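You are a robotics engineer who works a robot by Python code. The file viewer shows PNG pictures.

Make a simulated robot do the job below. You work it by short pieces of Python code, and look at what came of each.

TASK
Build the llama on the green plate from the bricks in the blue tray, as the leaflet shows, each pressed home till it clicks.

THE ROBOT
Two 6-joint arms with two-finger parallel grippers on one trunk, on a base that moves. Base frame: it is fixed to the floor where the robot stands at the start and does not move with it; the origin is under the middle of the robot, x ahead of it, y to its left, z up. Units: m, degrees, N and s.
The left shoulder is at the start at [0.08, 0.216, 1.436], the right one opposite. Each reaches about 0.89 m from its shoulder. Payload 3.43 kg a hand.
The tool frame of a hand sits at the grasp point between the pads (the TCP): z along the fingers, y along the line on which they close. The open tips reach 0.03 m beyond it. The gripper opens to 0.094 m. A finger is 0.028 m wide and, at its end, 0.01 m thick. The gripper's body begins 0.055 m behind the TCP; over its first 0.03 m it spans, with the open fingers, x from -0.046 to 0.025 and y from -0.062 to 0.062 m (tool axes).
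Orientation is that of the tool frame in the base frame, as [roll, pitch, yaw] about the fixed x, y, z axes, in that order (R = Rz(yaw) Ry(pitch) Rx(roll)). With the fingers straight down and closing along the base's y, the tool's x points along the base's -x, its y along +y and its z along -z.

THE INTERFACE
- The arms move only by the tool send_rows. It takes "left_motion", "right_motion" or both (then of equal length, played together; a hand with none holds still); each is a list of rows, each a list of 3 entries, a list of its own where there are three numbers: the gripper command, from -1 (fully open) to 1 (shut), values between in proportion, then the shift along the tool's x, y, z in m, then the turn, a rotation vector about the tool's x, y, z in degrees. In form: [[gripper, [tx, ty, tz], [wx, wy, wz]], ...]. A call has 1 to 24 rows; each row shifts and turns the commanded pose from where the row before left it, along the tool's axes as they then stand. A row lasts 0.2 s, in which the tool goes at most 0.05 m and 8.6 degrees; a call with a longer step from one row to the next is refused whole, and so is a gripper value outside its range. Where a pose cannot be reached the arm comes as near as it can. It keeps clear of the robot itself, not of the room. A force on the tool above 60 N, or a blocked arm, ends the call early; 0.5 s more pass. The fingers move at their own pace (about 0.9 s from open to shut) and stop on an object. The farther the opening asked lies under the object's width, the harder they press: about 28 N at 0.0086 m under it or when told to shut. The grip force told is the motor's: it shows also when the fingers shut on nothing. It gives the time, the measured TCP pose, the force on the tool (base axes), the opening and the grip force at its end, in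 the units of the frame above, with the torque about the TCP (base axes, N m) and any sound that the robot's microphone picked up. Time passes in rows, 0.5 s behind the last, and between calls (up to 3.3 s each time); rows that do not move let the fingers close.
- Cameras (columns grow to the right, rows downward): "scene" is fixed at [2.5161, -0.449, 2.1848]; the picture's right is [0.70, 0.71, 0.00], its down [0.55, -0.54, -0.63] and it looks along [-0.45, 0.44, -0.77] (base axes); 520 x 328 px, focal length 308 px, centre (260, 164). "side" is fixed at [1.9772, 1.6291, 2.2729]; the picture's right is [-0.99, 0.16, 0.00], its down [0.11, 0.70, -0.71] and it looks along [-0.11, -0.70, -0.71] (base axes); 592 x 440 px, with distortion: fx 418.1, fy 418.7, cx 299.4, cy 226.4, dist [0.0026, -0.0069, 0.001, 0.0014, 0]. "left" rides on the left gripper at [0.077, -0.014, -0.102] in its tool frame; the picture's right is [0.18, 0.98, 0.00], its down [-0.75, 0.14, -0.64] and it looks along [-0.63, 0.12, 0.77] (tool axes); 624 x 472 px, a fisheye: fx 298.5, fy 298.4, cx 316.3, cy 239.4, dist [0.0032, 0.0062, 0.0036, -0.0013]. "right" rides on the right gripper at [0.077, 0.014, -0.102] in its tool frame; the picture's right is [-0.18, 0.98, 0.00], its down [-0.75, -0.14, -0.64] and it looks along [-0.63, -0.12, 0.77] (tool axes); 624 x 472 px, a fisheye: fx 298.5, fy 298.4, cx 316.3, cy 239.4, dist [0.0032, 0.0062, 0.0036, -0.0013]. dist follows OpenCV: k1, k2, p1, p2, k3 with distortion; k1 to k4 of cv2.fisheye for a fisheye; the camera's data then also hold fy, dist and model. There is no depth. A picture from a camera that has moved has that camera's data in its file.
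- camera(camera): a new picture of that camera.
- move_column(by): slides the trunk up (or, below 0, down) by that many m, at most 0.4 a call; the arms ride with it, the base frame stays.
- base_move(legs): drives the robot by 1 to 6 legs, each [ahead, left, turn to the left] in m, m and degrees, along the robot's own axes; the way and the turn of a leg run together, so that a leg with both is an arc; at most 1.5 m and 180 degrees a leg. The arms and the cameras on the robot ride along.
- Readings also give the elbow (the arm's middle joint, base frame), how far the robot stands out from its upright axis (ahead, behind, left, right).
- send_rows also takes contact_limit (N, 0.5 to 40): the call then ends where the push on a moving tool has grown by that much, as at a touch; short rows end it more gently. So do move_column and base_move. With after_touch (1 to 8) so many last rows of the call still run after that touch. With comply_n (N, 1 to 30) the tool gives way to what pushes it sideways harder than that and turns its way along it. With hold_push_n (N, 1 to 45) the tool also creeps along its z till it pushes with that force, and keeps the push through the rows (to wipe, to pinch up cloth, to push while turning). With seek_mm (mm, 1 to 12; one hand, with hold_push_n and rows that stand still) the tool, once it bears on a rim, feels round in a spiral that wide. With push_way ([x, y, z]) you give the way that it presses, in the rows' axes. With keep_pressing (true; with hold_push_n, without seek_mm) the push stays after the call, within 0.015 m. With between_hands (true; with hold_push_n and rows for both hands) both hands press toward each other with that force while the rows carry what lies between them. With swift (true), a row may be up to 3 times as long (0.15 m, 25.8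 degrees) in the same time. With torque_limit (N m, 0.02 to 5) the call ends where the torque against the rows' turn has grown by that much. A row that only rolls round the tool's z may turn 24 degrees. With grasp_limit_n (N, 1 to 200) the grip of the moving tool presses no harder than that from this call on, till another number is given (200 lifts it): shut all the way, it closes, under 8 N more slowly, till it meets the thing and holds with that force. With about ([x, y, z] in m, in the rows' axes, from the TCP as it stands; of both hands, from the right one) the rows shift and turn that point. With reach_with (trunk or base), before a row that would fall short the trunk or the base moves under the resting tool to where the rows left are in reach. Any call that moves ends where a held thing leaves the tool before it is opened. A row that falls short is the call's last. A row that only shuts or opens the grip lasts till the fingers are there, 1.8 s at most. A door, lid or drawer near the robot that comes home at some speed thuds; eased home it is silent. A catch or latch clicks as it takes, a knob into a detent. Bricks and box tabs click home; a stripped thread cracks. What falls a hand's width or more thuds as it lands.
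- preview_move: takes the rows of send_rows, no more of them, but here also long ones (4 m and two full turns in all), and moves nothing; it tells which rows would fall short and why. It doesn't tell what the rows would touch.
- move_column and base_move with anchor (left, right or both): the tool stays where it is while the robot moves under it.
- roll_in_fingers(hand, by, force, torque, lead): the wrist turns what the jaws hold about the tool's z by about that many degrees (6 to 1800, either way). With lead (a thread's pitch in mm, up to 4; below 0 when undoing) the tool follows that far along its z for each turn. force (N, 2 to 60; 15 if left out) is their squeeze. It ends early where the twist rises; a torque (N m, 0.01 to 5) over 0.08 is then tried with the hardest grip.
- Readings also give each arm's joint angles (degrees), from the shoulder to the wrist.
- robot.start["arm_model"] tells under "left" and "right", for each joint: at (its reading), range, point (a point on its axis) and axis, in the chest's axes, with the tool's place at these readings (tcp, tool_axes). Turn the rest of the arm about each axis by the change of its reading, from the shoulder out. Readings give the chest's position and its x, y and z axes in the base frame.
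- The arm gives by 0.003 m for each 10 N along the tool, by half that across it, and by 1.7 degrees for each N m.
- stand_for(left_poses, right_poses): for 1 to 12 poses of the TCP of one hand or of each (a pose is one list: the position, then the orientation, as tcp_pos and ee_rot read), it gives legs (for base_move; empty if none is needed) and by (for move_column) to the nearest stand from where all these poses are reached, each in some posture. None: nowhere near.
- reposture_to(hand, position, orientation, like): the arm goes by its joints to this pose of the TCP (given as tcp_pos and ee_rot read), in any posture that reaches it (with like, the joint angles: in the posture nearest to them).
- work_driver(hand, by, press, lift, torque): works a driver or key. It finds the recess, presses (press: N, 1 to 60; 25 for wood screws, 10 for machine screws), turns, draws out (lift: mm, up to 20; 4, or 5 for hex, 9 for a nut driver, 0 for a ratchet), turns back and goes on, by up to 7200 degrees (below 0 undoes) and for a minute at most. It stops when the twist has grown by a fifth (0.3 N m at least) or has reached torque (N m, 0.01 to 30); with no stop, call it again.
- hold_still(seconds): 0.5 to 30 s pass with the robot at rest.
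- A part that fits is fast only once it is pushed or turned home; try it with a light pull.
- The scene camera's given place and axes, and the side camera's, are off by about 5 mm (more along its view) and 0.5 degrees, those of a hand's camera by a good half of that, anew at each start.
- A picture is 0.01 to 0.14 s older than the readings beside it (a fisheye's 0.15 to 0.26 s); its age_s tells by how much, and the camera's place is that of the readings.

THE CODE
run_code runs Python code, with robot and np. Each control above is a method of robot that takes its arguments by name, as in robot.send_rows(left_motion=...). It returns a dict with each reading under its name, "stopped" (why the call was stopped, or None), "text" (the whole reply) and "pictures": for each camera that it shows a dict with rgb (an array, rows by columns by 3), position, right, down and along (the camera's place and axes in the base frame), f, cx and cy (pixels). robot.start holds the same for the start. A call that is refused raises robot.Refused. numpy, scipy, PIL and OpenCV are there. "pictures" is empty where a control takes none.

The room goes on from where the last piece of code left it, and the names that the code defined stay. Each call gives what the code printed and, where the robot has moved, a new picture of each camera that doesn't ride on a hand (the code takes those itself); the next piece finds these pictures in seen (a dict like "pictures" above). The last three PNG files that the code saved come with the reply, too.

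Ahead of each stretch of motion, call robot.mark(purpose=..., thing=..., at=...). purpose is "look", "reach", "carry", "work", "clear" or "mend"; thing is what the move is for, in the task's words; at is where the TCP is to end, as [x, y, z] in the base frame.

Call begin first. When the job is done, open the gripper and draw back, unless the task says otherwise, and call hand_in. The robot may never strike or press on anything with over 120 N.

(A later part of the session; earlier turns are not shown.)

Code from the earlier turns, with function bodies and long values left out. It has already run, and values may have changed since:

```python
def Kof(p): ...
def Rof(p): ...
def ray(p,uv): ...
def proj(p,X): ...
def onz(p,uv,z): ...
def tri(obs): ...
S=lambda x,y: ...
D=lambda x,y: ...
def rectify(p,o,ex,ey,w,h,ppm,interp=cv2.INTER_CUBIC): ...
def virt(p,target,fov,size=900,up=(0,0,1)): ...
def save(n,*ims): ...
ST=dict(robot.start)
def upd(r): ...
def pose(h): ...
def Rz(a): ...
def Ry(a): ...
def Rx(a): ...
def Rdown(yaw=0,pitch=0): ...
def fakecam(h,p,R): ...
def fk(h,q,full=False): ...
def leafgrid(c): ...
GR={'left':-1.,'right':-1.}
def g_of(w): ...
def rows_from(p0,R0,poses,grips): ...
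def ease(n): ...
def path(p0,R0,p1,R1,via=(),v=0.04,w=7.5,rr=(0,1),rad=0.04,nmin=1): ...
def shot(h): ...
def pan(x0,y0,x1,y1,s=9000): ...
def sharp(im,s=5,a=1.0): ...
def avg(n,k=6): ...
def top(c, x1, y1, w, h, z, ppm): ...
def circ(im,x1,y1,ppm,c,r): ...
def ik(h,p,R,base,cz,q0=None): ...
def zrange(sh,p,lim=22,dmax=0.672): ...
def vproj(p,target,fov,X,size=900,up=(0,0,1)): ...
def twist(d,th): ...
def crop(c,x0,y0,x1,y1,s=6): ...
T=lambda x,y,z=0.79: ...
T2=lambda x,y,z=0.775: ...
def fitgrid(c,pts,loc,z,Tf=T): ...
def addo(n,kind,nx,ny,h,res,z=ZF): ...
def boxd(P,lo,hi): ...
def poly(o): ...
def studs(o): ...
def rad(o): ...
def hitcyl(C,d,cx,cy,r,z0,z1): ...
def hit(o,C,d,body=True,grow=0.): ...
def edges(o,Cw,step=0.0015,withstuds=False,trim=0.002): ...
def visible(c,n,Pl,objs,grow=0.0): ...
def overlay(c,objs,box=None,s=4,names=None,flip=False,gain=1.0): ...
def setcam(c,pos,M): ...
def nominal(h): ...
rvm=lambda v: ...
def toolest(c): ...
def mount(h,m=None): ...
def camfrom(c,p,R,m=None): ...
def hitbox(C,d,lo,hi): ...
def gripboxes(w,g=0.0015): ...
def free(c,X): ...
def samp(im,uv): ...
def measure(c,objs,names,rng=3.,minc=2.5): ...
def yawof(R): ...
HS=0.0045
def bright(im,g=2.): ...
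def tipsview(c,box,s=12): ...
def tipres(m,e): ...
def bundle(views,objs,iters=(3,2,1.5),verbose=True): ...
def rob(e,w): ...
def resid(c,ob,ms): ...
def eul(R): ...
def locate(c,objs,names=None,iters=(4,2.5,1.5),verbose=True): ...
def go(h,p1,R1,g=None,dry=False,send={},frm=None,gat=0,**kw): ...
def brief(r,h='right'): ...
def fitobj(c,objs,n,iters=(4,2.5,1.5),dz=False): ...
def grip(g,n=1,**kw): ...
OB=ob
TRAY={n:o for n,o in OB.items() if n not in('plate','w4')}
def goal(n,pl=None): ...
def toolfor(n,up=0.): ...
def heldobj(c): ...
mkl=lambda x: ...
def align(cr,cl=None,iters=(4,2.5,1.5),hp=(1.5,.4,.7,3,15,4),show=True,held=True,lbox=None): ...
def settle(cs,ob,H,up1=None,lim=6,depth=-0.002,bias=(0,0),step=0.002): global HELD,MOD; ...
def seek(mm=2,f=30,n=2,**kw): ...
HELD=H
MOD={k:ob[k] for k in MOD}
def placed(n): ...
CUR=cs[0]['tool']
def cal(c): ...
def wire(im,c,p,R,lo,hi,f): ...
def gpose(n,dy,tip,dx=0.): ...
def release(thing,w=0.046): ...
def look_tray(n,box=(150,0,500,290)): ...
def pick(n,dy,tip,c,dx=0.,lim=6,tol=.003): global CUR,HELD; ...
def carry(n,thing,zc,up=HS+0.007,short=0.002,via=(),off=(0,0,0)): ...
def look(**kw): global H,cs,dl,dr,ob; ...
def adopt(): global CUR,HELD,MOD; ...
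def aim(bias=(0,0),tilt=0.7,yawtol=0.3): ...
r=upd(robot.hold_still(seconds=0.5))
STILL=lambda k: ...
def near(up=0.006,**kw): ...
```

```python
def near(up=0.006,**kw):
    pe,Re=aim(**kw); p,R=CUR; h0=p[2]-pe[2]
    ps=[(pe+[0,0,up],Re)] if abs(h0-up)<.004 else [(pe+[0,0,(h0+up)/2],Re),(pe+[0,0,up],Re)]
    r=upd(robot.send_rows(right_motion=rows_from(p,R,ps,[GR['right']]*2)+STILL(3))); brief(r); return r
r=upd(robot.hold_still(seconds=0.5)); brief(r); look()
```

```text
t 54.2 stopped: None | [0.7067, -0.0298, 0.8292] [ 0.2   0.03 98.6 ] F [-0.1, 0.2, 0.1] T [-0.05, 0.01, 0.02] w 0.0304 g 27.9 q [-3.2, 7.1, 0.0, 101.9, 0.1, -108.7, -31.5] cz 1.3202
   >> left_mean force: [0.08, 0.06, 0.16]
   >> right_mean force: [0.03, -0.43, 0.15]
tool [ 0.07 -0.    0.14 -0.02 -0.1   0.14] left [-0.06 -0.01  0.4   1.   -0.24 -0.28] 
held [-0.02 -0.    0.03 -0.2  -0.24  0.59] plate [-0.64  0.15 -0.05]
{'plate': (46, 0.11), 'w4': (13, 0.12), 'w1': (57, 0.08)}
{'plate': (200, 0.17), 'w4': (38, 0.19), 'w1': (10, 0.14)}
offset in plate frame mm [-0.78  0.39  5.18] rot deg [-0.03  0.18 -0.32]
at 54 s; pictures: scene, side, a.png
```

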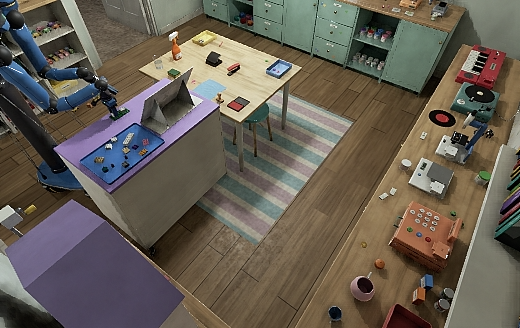

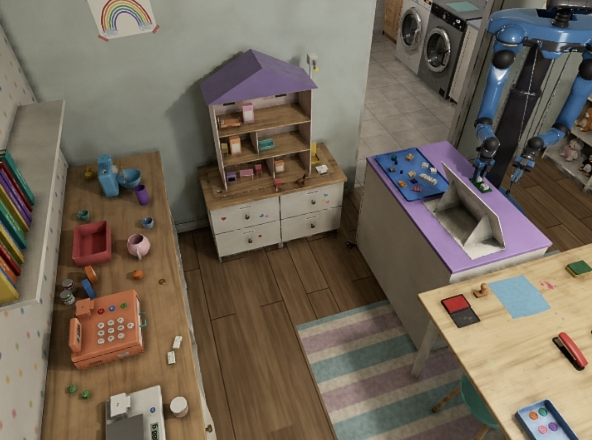

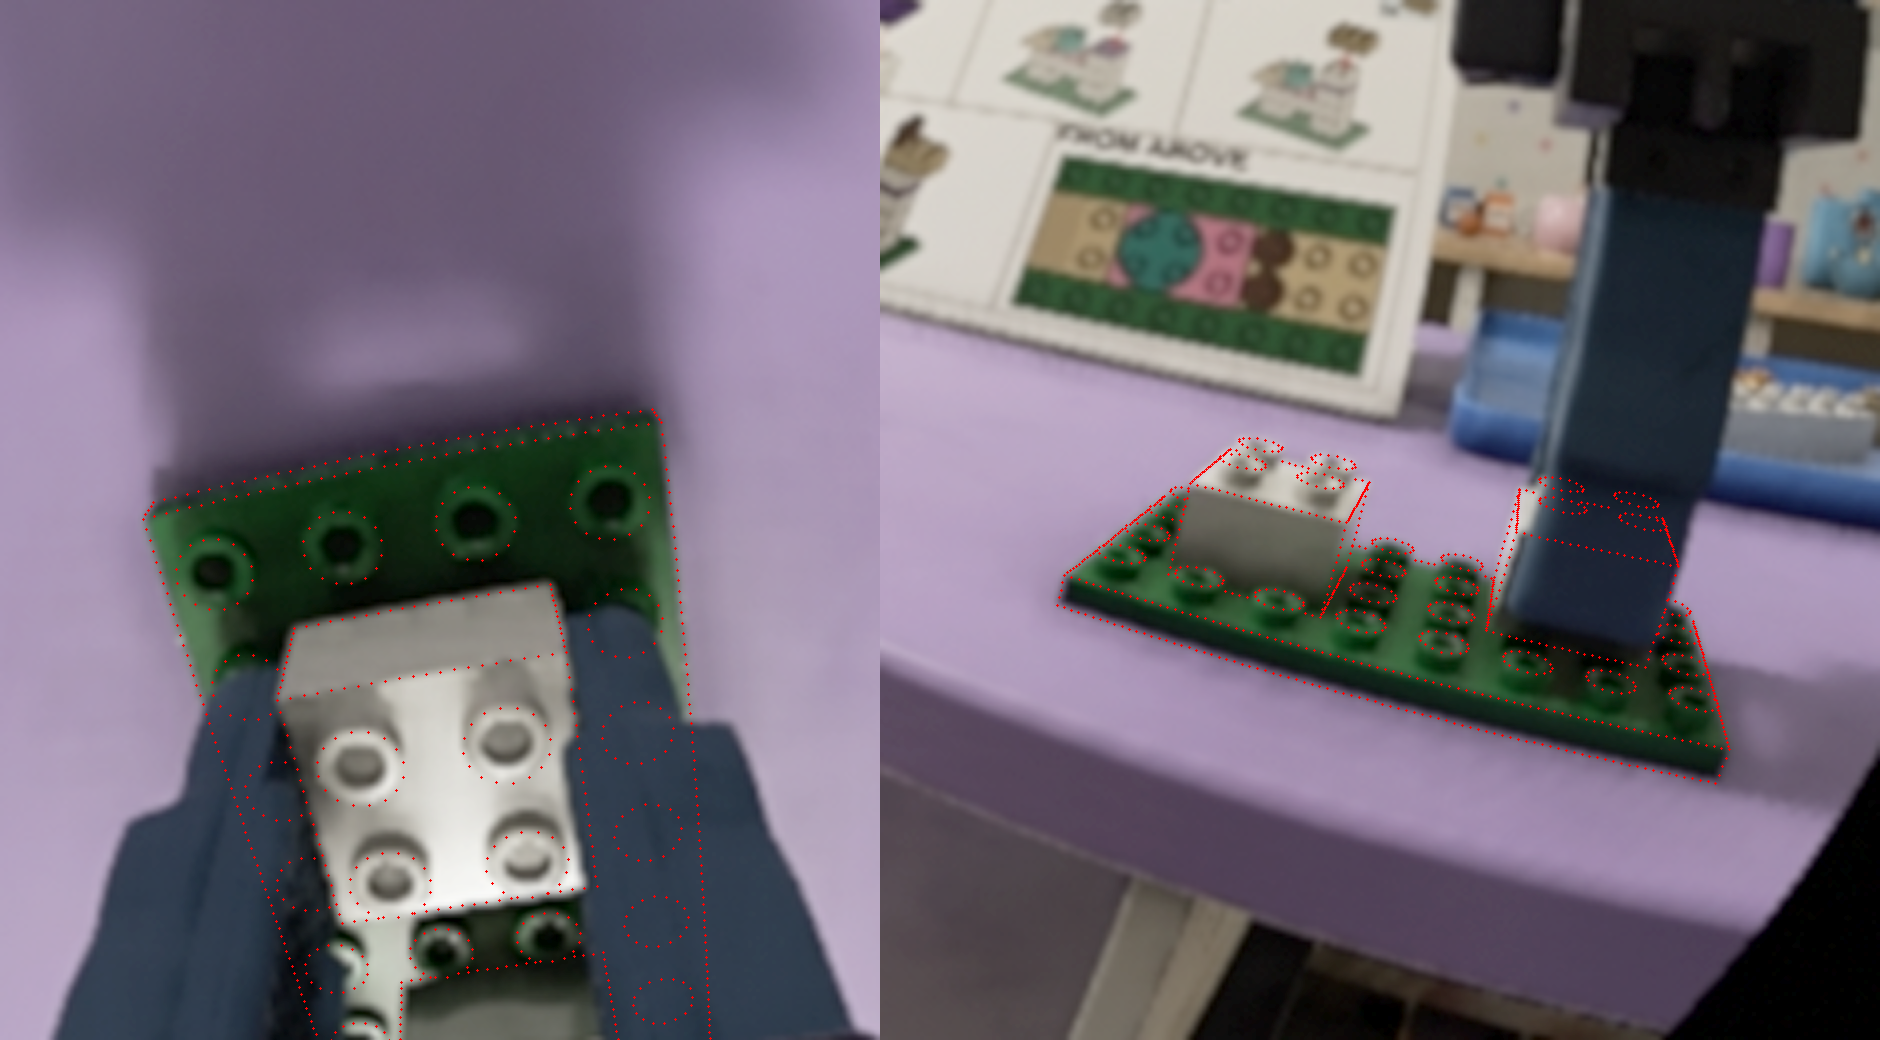

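```python
def press(thing,lim=25,depth=-0.008,step=0.0015,gain=1.0,**kw):
    pe,Re=aim(**kw); p,R=CUR; h0=p[2]-pe[2]; pe[:2]=p[:2]+gain*(pe-p)[:2]
    robot.mark(purpose='work',thing=thing,at=pe.tolist())
    hs=list(np.linspace(h0,depth,int(np.ceil((h0-depth)/step))+1))
    if gain==0: hs=hs[1:]
    rows=rows_from(p,R,[(pe+[0,0,h],Re) for h in hs],[GR['right']]*len(hs))+STILL(1)
    r=upd(robot.send_rows(right_motion=rows,contact_limit=lim)); brief(r); print('above seat mm',round((r['right_tcp_pos'][2]-pe[2])*1000,1)); return r
r=press('white 2x2 brick (second leg)',bias=(-.0002,0),yawtol=.5); look()
```

```text
t 56.8 stopped: stopped in row 11 (right hand): the force on the tool changed by as much as was asked; the commanded pose now lies on the row's line, as far along as the tool got | [0.7082, -0.0303, 0.8248] [ 0.46 -0.33 98.7 ] F [-0.6, 0.1, -0.5] T [-0.04, -0.01, 0.0] w 0.0304 g 27.8 q [-3.3, 6.8, 0.0, 101.8, -0.1, -108.0, -31.5] cz 1.32
   >> stopped in row 11 (right hand): the force on the tool changed by as much as was asked; the commanded pose now lies on the row's line, as far along as the tool got
above seat mm 1.0
tool [-0.1  -0.02  1.25 -0.07 -0.05  0.02] left [ 0.15  0.01 -0.25  0.56  0.3   0.05] 
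held [-0.    0.01 -0.   -0.17 -0.25  0.52] plate [ 0.54  0.31 -1.39]
{'plate': (43, 0.09), 'w4': (10, 0.08), 'w1': (57, 0.09)}
{'plate': (195, 0.16), 'w4': (37, 0.2), 'w1': (10, 0.25)}
offset in plate frame mm [-0.28  0.11  2.35] rot deg [ 0.34  0.36 -0.15]
at 57 s; pictures: scene, side, a.png
```

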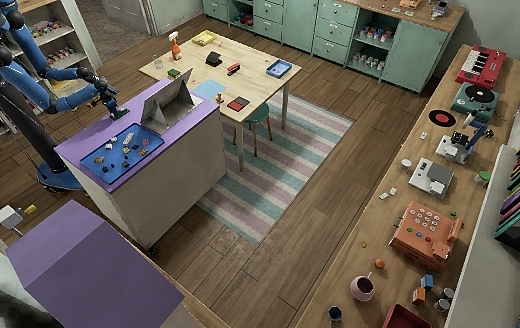

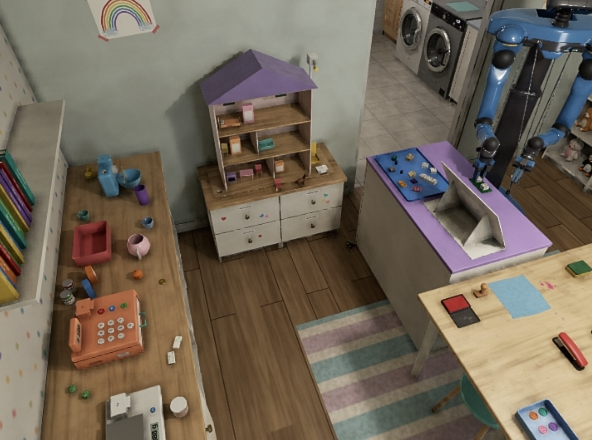

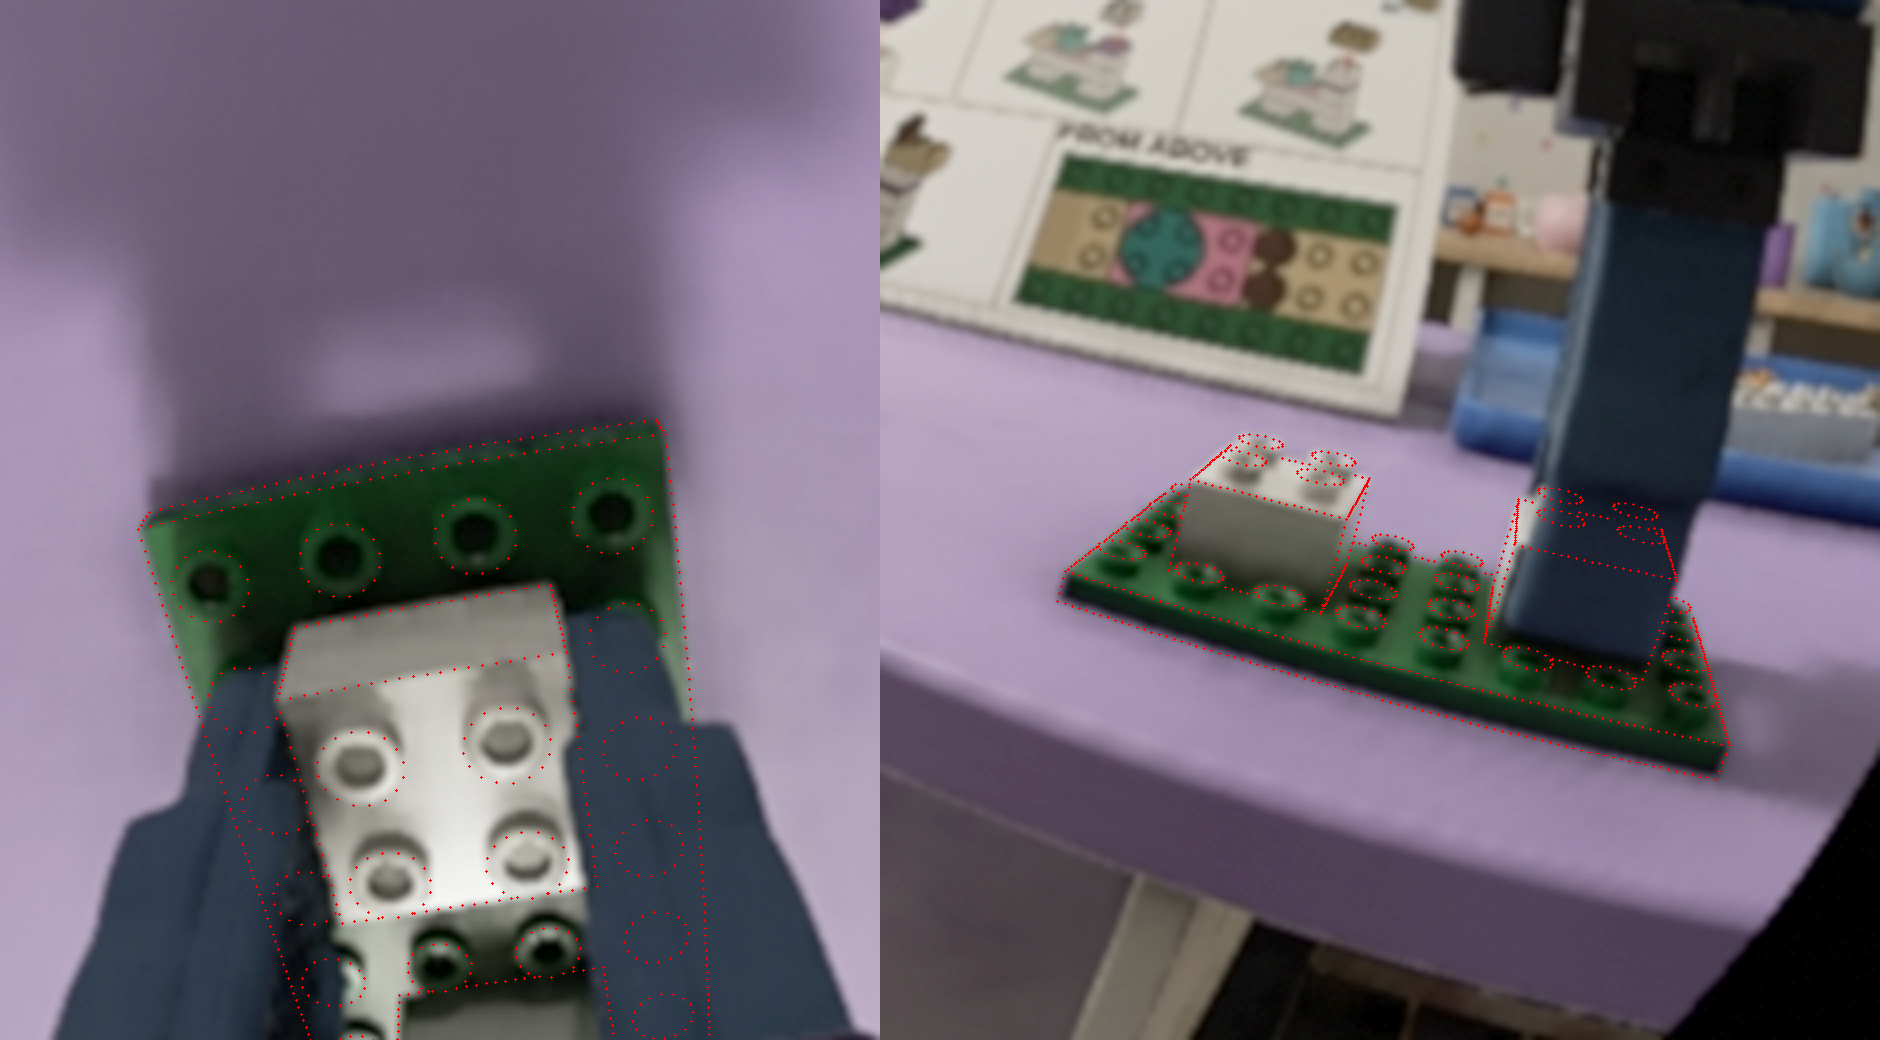

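```python
def push(f=35,n=5,**kw):
    r=upd(robot.send_rows(right_motion=STILL(n),hold_push_n=f,**kw)); brief(r); return r
adopt(); r=push(35,6); look()
```

```text
t 58.4 stopped: None | [0.7074, -0.0308, 0.8214] [ 0.99 -0.56 98.4 ] F [2.3, -4.8, 34.0] T [-0.24, 0.13, 0.03] w 0.0308 g 28.6 q [-3.3, 6.8, 0.0, 100.7, -0.2, -106.6, -31.5] cz 1.3197
   >> left_mean force: [0.12, -0.14, 0.22]
   >> right_mean force: [1.38, -2.73, 23.02]
   >> heard: click
tool [-0.19  0.14  0.86  0.1  -0.02  0.22] left [ 0.37 -0.28  0.68  0.67 -0.16 -0.39] 
held [-0.08 -0.2  -0.47 -0.84  9.96  0.95] plate [ 0.13 -0.05 -3.94]
{'plate': (46, 0.17), 'w4': (12, 0.11), 'w1': (55, 0.1)}
{'plate': (188, 0.16), 'w4': (45, 0.23), 'w1': (15, 0.22)}
offset in plate frame mm [-0.4   0.41 -0.84] rot deg [ 0.59  0.2  -0.18]
at 58 s; pictures: scene, side, a.png
```

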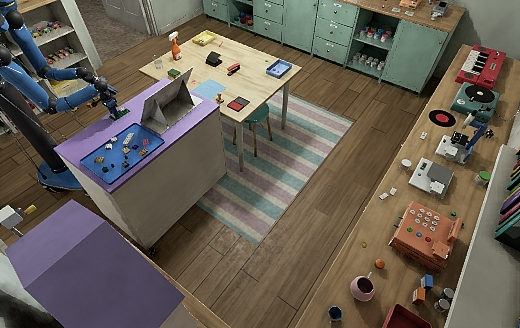

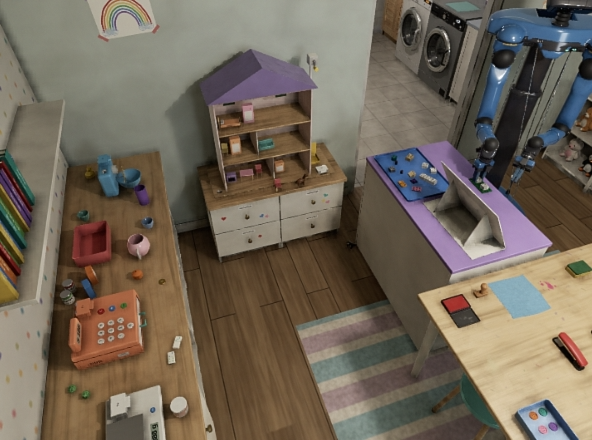

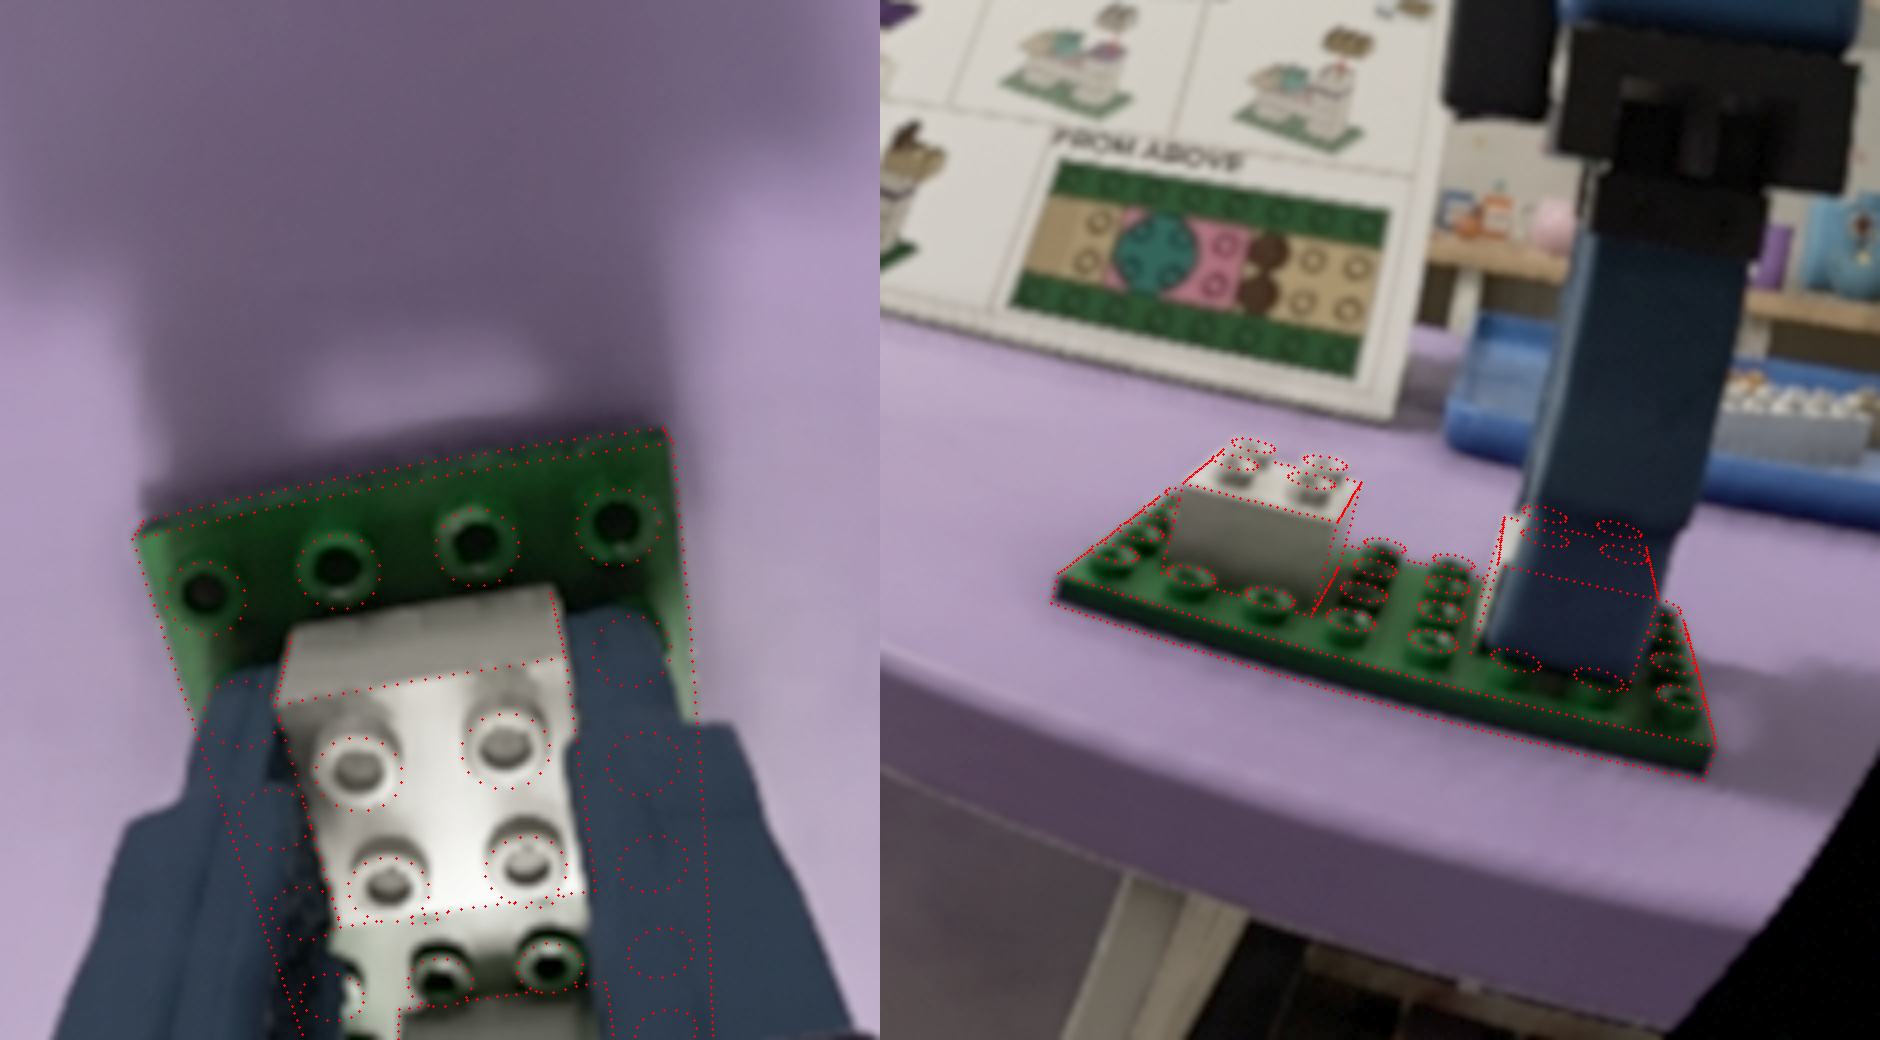

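```python
def unload_release(thing,w=0.046,k=0.00040):
    global CUR
    robot.mark(purpose='clear',thing=thing,at=[float(v) for v in ST['right_tcp_pos']])
    F=ST['right_wrist_force'][2]
    if F>4:
        r=upd(robot.send_rows(right_motion=[[GR['right'],[0,0,-F*k/2],[0,0,0]]]*2)); brief(r)
    F=max(0,ST['right_wrist_force'][2]); GR['right']=g_of(w)
    rows=([[1.0,[0,0,-F*k],[0,0,0]]] if F>2.5 else [])+STILL(1)
    r=upd(robot.send_rows(right_motion=rows)); brief(r); CUR=pose('right'); return r
def go(h,p1,R1,g=None,dry=False,send={},frm=None,gat=0,still=0,**kw):
    p0,R0=frm or pose(h); ps=path(p0,R0,p1,R1,**kw)
    if g is None: g=GR[h]
    rows=rows_from(p0,R0,ps,[GR[h] if i<gat else g for i in range(len(ps))])+[[g,[0,0,0],[0,0,0]]]*still
    tx=robot.preview_move(**{h+'_motion':rows[:24]})['text']
    if dry or not tx.startswith('every row'):
        print(len(rows),tx)
        if dry: return
        raise RuntimeError('out of reach')
    GR[h]=g
    for i in range(0,len(rows),24):
        r=upd(robot.send_rows(**{h+'_motion':rows[i:i+24]},**send)); brief(r,h)
        if r['stopped']: break
    return r
def reach(n,dy,tip,thing,zc,dx=0.,hz=0.853,via=(),g=None,zc2=None,rr=(.15,.9)):
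    pg,Rg=gpose(n,dy,tip,dx); robot.mark(purpose='reach',thing=thing,at=pg.tolist()); p,R=CUR
    return go('right',np.r_[pg[:2],hz],Rg,frm=CUR,via=[np.r_[p[:2],zc]]+list(via)+[np.r_[pg[:2],zc2 or hz+.012]],rr=rr,rad=.02,still=1,g=g,gat=4)
def fingerclear(n,dy,w=0.046,dx=0.):
    pg,Rg=gpose(n,dy,0,dx); P=np.array([pg+Rg@[x_,s*y_,0] for s in(-1,1) for x_ in np.linspace(-.014,.014,15) for y_ in np.linspace(w/2,w/2+.011,5)]); out={}
    for k,o in TRAY.items():
        if k==n: continue
        Q=((P-o['p'])@o['R'])[:,:2]
        d=(np.linalg.norm(Q,axis=1)-rad(o)).min() if o['kind']=='round' else boxd(Q,(-o['nx']*.008,-o['ny']*.008),(o['nx']*.008,o['ny']*.008)).min()
        if d<.03: out[k]=round(float(d)*1000,1)
    return out
for n_,dys in(('body',[180]),('pink',[180]),('slope',[180]),('teal',[0,90]),('w3',[90,180]),('purple',[0,90]),('w2',[90,180]),('head',[0]),('e1',[0,45,90]),('e2',[0,45,90])):
    for dy in dys: print(n_,round(yawof(TRAY[n_]['R'])+dy),fingerclear(n_,dy,dx=.006 if n_=='slope' else 0))
adopt(); placed('w1')
unload_release('white 2x2 brick (second leg)')
reach('body',180,0.005,'white 2x6 brick (body)',0.859)
c,o=look_tray('body'); dl=avg('left',4)
save('b.png',bright(crop(dl,20,0,270,200,5),1.3)[::-1,::-1])
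```

```text
body 126 {'w2': 29.6, 'purple': 25.3}
pink 157 {'purple': 11.4}
slope 7 {'body': 8.4, 'purple': 1.9}
teal 41 {'e2': 9.4}
teal 131 {'e2': 11.2}
w3 54 {'w2': 3.5}
w3 144 {'w2': 19.3}
purple 17 {'slope': 2.4, 'pink': 15.1}
purple 107 {'body': 11.5, 'slope': 18.7, 'pink': 20.8, 'orange': 21.5}
w2 79 {'w3': 11.4}
w2 169 {'w3': 10.9}
head 39 {}
e1 0 {'grey': 16.6, 'slope': 19.8}
e1 45 {'grey': 0.0, 'slope': 0.0}
e1 90 {'grey': 2.3, 'slope': 0.0}
e2 0 {'grey': 17.4, 'teal': -5.1}
e2 45 {'teal': 2.7}
e2 90 {'grey': 26.0, 'teal': 21.7}
t 59.0 stopped: None | [0.707, -0.0305, 0.8214] [ 0.8  -0.59 98.5 ] F [1.8, -0.9, 5.1] T [0.06, 0.05, -0.02] w 0.0305 g 27.9 q [-3.4, 6.5, 0.0, 101.5, -0.2, -107.0, -31.4] cz 1.3194
t 59.8 stopped: None | [0.7066, -0.0301, 0.8226] [ 0.44 -0.24 98.5 ] F [-0.4, -0.7, 1.0] T [0.01, 0.01, -0.01] w 0.0456 g 0.1 q [-3.3, 6.7, 0.0, 101.3, 0.0, -107.5, -31.4] cz 1.3198
t 62.2 stopped: None | [0.9766, -0.0835, 0.8515] [  0.08   0.06 126.6 ] F [0.1, -0.7, -0.3] T [-0.02, 0.03, 0.01] w 0.0456 g 0.1 q [27.6, 28.9, 0.0, 73.9, 0.2, -102.9, -90.4] cz 1.3198
locate [ 0.9759 -0.0815  0.8531] [ -0.07   0.08 126.62] corr [-1.71  2.22  2.22 -1.94 -0.2   0.65] n 503 med 0.146
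fit body [ 0.9764 -0.0803  0.7835] -53.66 moved [ 0.06  0.13 -0.09 -0.  ] n 210 med 0.088
in tool mm [-0.6 -1.2 69.7]
at 62 s; pictures: scene, side, a.png, b.png
```

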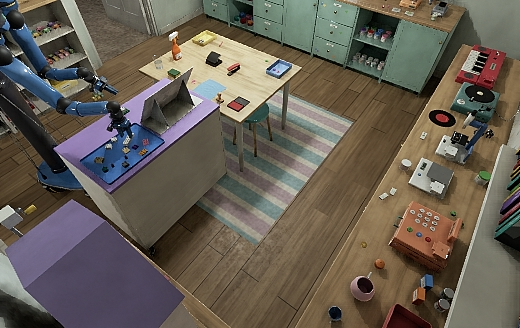

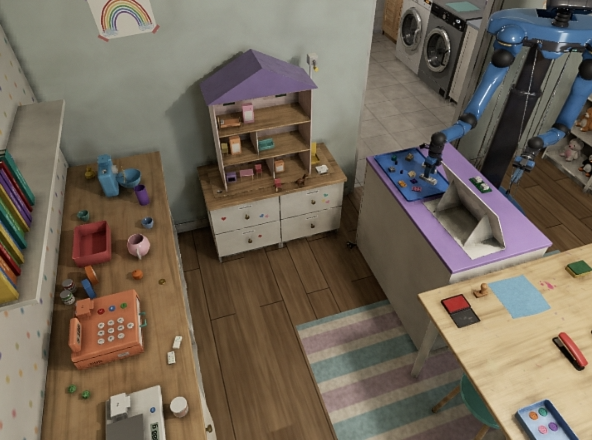

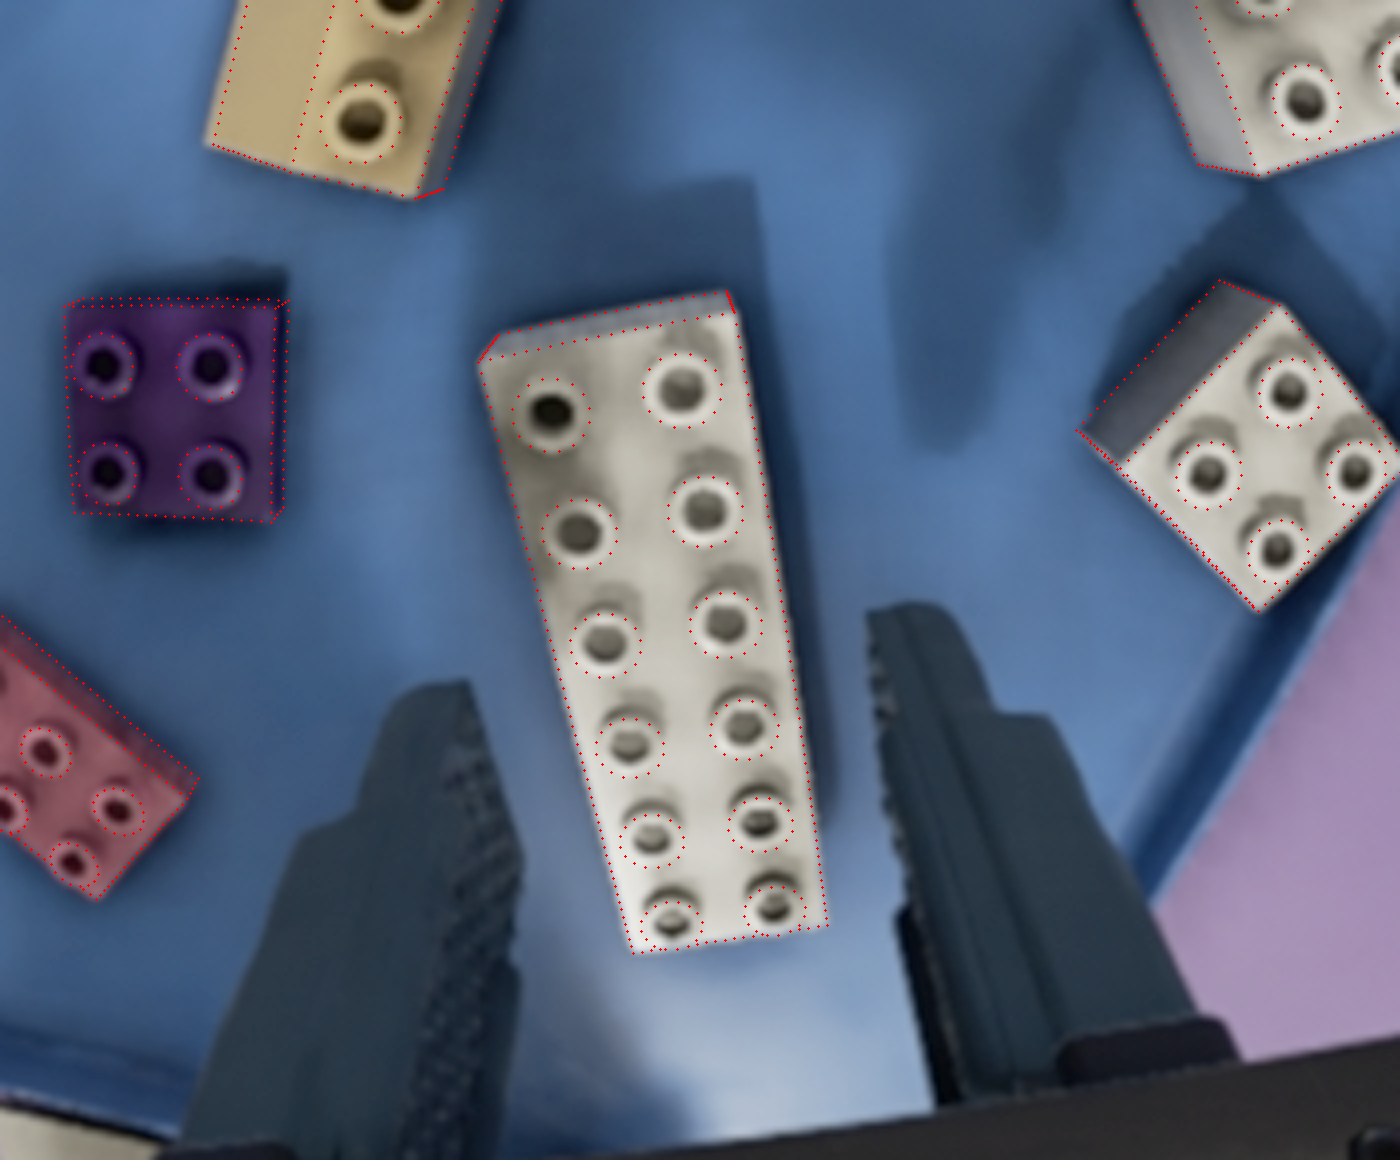

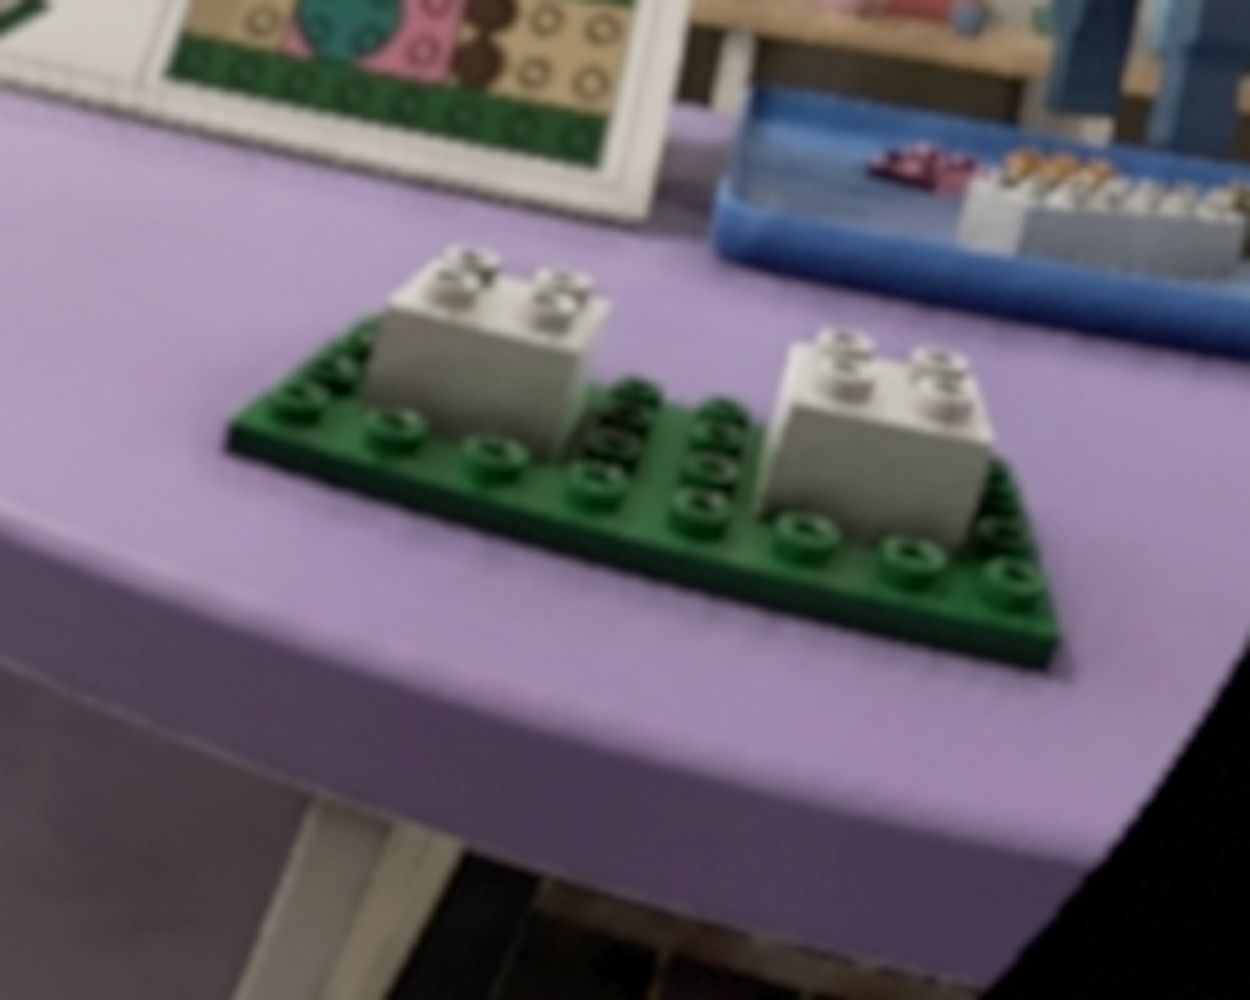

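```python
def pick(n,dy,tip,c,dx=0.,lim=6,tol=.003):
    global HELD,CUR
    pg,Rg=gpose(n,dy,tip,dx)
    r=go('right',pg,Rg,frm=c['tool'],v=0.01,send=dict(contact_limit=lim),via=[pg+[0,0,(c['tool'][0][2]-pg[2])*.7]],rad=.004,rr=(0,.4))
    c,o=look_tray(n); pg,Rg=gpose(n,dy,tip,dx); p,R=c['tool']
    if r['stopped'] or o['med']>=.45 or o['cnt']<=25 or np.linalg.norm((pg-p)[:2])>tol: raise RuntimeError('check before gripping')
    return close_on(n)
def close_on(n):
    global HELD,CUR
    grip(1.0)
    b=avg('right',4); o=TRAY.pop(n); OB[n]=o; c2=locate(b,TRAY) ; CUR=c2['tool']; p,R=CUR
    ph=R.T@(o['p']-p); ph[1]=0
    HELD=dict(n=n,p=ph,R=np.diag([1.,-1,-1])); print('held',ph); return b
def carry(n,thing,zc,up=HS+0.005,short=0.0,via=(),off=(0,0,0)):
    p,R=CUR; pt_,Rt=toolfor(n,up); d=(p-pt_)*[1,1,0]; pt_=pt_+short*d/np.linalg.norm(d)+MOD['plate']['R']@np.array(off,float)
    robot.mark(purpose='carry',thing=thing,at=toolfor(n)[0].tolist())
    vs=([np.r_[p[:2],zc]] if zc>p[2]+.005 else [])+list(via)+[np.r_[pt_[:2],max(zc-.005,pt_[2]+.008)]]
    return go('right',pt_,Rt,frm=CUR,via=vs,rr=(.1,.9),rad=.025,still=2)
pick('body',180,0.005,c)
carry('body','white 2x6 brick (body)',0.86,short=0.002)
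look()
```

```text
t 64.0 stopped: None | [0.9773, -0.0798, 0.8162] [  0.08   0.06 126.1 ] F [-0.5, 0.0, -0.5] T [-0.01, -0.01, -0.01] w 0.0456 g 0.1 q [27.2, 28.8, 0.0, 68.1, 0.1, -96.8, -89.5] cz 1.3199
locate [ 0.9763 -0.08    0.8176] [  0.06  -0.08 126.02] corr [-0.49 -0.92  0.95 -0.68 -1.4  -0.6 ] n 451 med 0.166
fit body [ 0.9764 -0.0803  0.7834] -53.66 moved [ 0.04  0.    0.   -0.  ] n 193 med 0.2
in tool mm [ 0.4  0.1 34.1]
t 65.2 stopped: None | [0.9777, -0.0802, 0.8166] [  0.06  -0.08 126.1 ] F [-0.1, -0.3, 0.2] T [0.02, 0.0, -0.02] w 0.0307 g 28.6 q [27.3, 28.8, 0.0, 68.1, 0.0, -96.8, -89.5] cz 1.3199
   >> left_mean force: [-0.01, -0.13, 0.07]
   >> right_mean force: [-0.23, 0.06, 0.45]
locate [ 0.9765 -0.0793  0.8163] [  0.06  -0.16 126.03] corr [-0.77  0.18 -0.65 -0.53 -1.33 -0.49] n 448 med 0.163
held [0.0008 0.     0.0328]
t 67.7 stopped: None | [0.7044, 0.0037, 0.85] [-0.03  0.2  98.7 ] F [-0.6, 0.9, -0.1] T [0.01, -0.01, 0.01] w 0.0307 g 27.8 q [-5.3, 12.6, 0.0, 98.6, 0.2, -111.2, -29.4] cz 1.3199
   >> left_mean force: [0.48, 0.34, -0.19]
   >> right_mean force: [0.01, -0.16, -0.11]
tool [-0.25  0.16  0.81 -0.36 -0.27  0.14] left [ 0.58 -0.22  0.46  1.34  0.34 -0.27] 
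held [-0.13 -0.16  0.13 -0.4   3.95  1.64] plate [-0.66 -0.9   2.08]
{'plate': (100, 0.11), 'w1': (68, 0.1), 'body': (121, 0.18)}
{'plate': (190, 0.13), 'w4': (38, 0.16), 'w1': (36, 0.72), 'body': (104, 0.25)}
offset in plate frame mm [-1.35  2.62 11.79] rot deg [-0.15 -0.23  0.09]
at 68 s; pictures: scene, side, a.png
```

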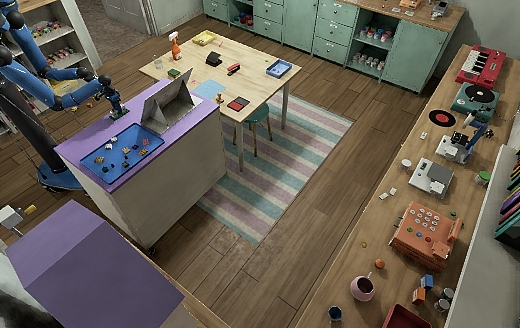

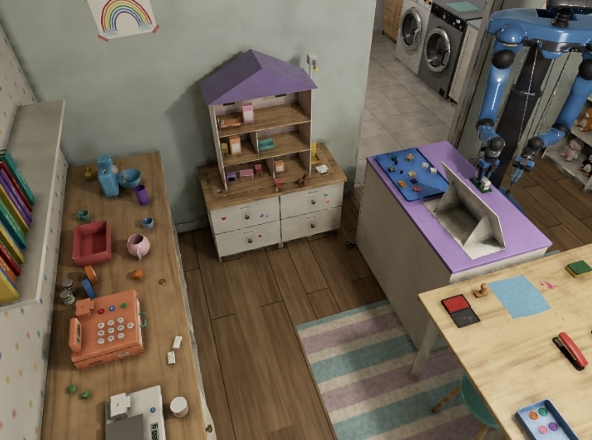

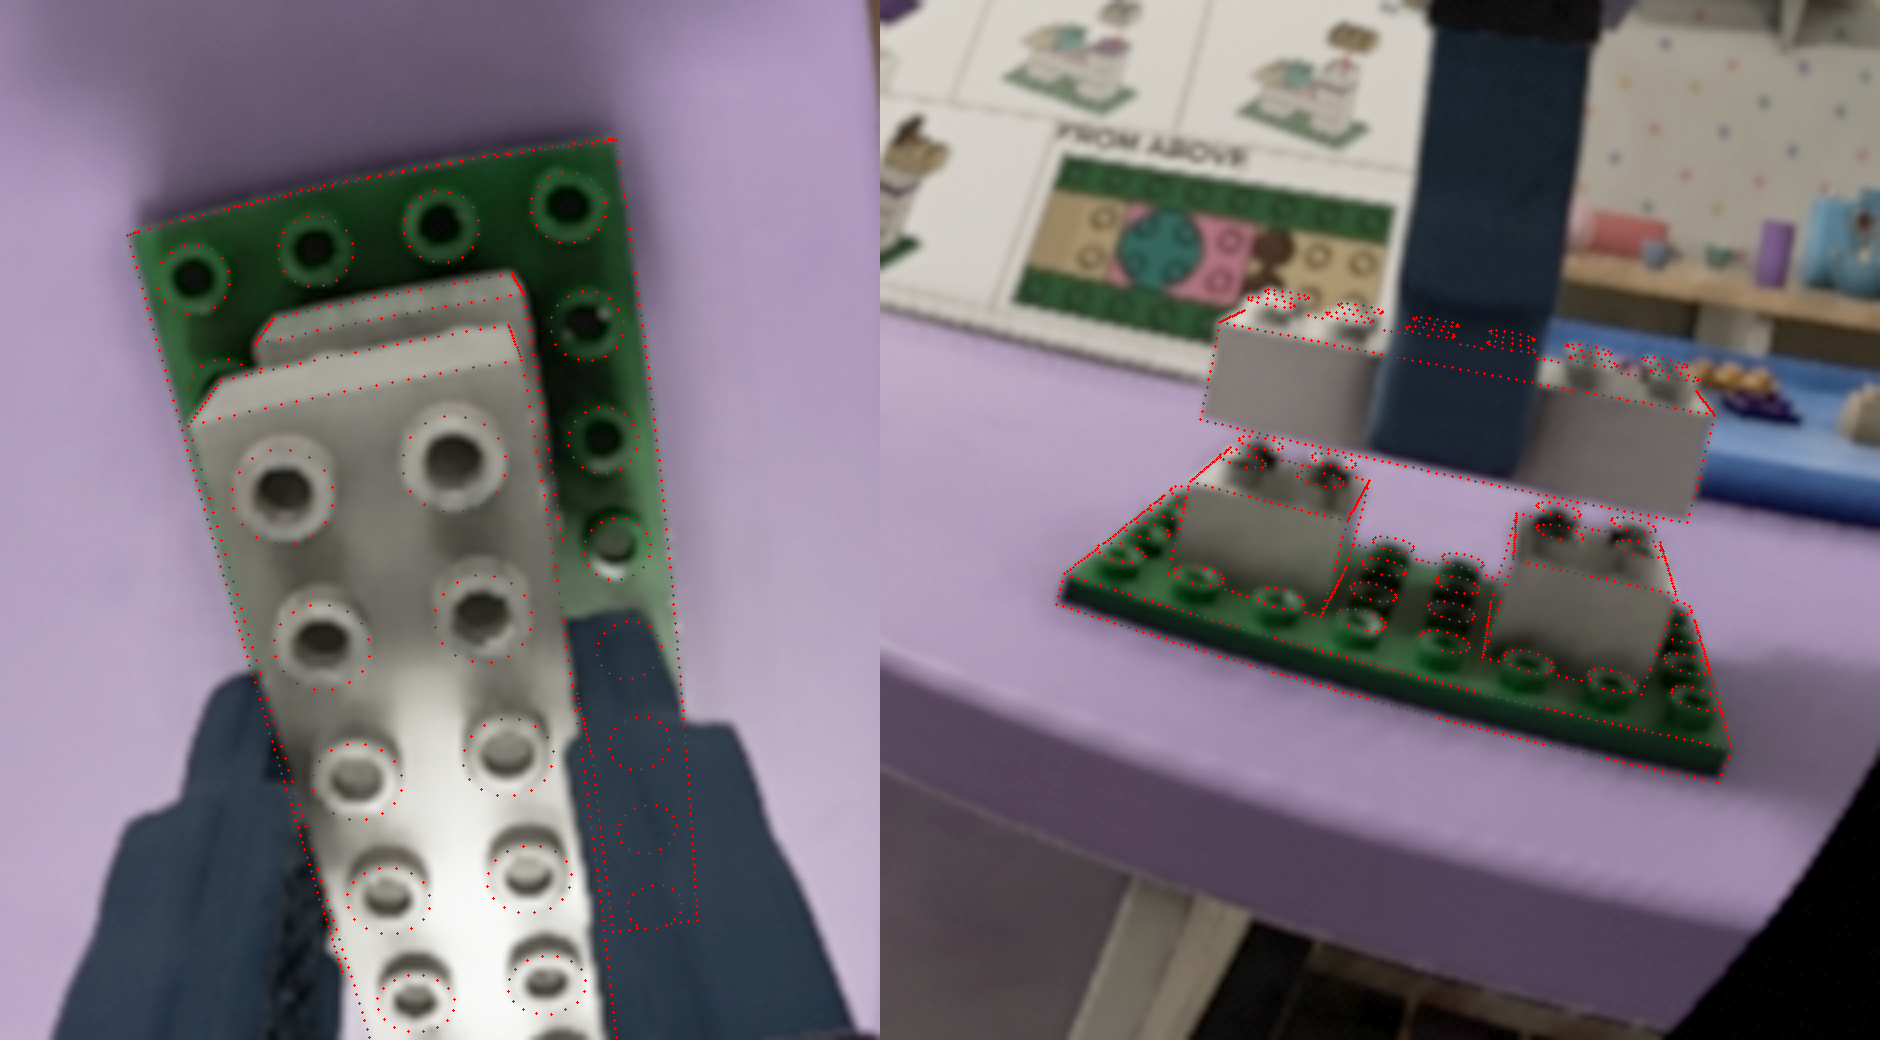

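```python
near(0.0065); look()
```

```text
t 68.9 stopped: None | [0.7035, 0.0007, 0.8444] [ 0.05  0.31 98.7 ] F [-0.5, 1.1, 0.0] T [0.0, 0.0, 0.0] w 0.0307 g 27.6 q [-5.4, 11.9, 0.0, 98.6, 0.2, -110.6, -29.4] cz 1.3198
   >> left_mean force: [0.07, -0.06, -0.21]
   >> right_mean force: [-0.29, 0.06, -0.46]
tool [-0.19 -0.12  0.82 -0.54 -0.15  0.13] left [ 0.42  0.18  0.47  0.84  0.31 -0.04] 
held [-0.09 -0.    0.2  -0.67 -2.    0.41] plate [-0.21  0.61  1.5 ]
{'plate': (86, 0.08), 'w1': (35, 0.06), 'body': (127, 0.15)}
{'plate': (185, 0.13), 'w4': (37, 0.21), 'w1': (34, 0.45), 'body': (105, 0.27)}
offset in plate frame mm [1.5  0.56 6.62] rot deg [-0.26 -0.1   0.01]
at 69 s; pictures: scene, side, a.png
```

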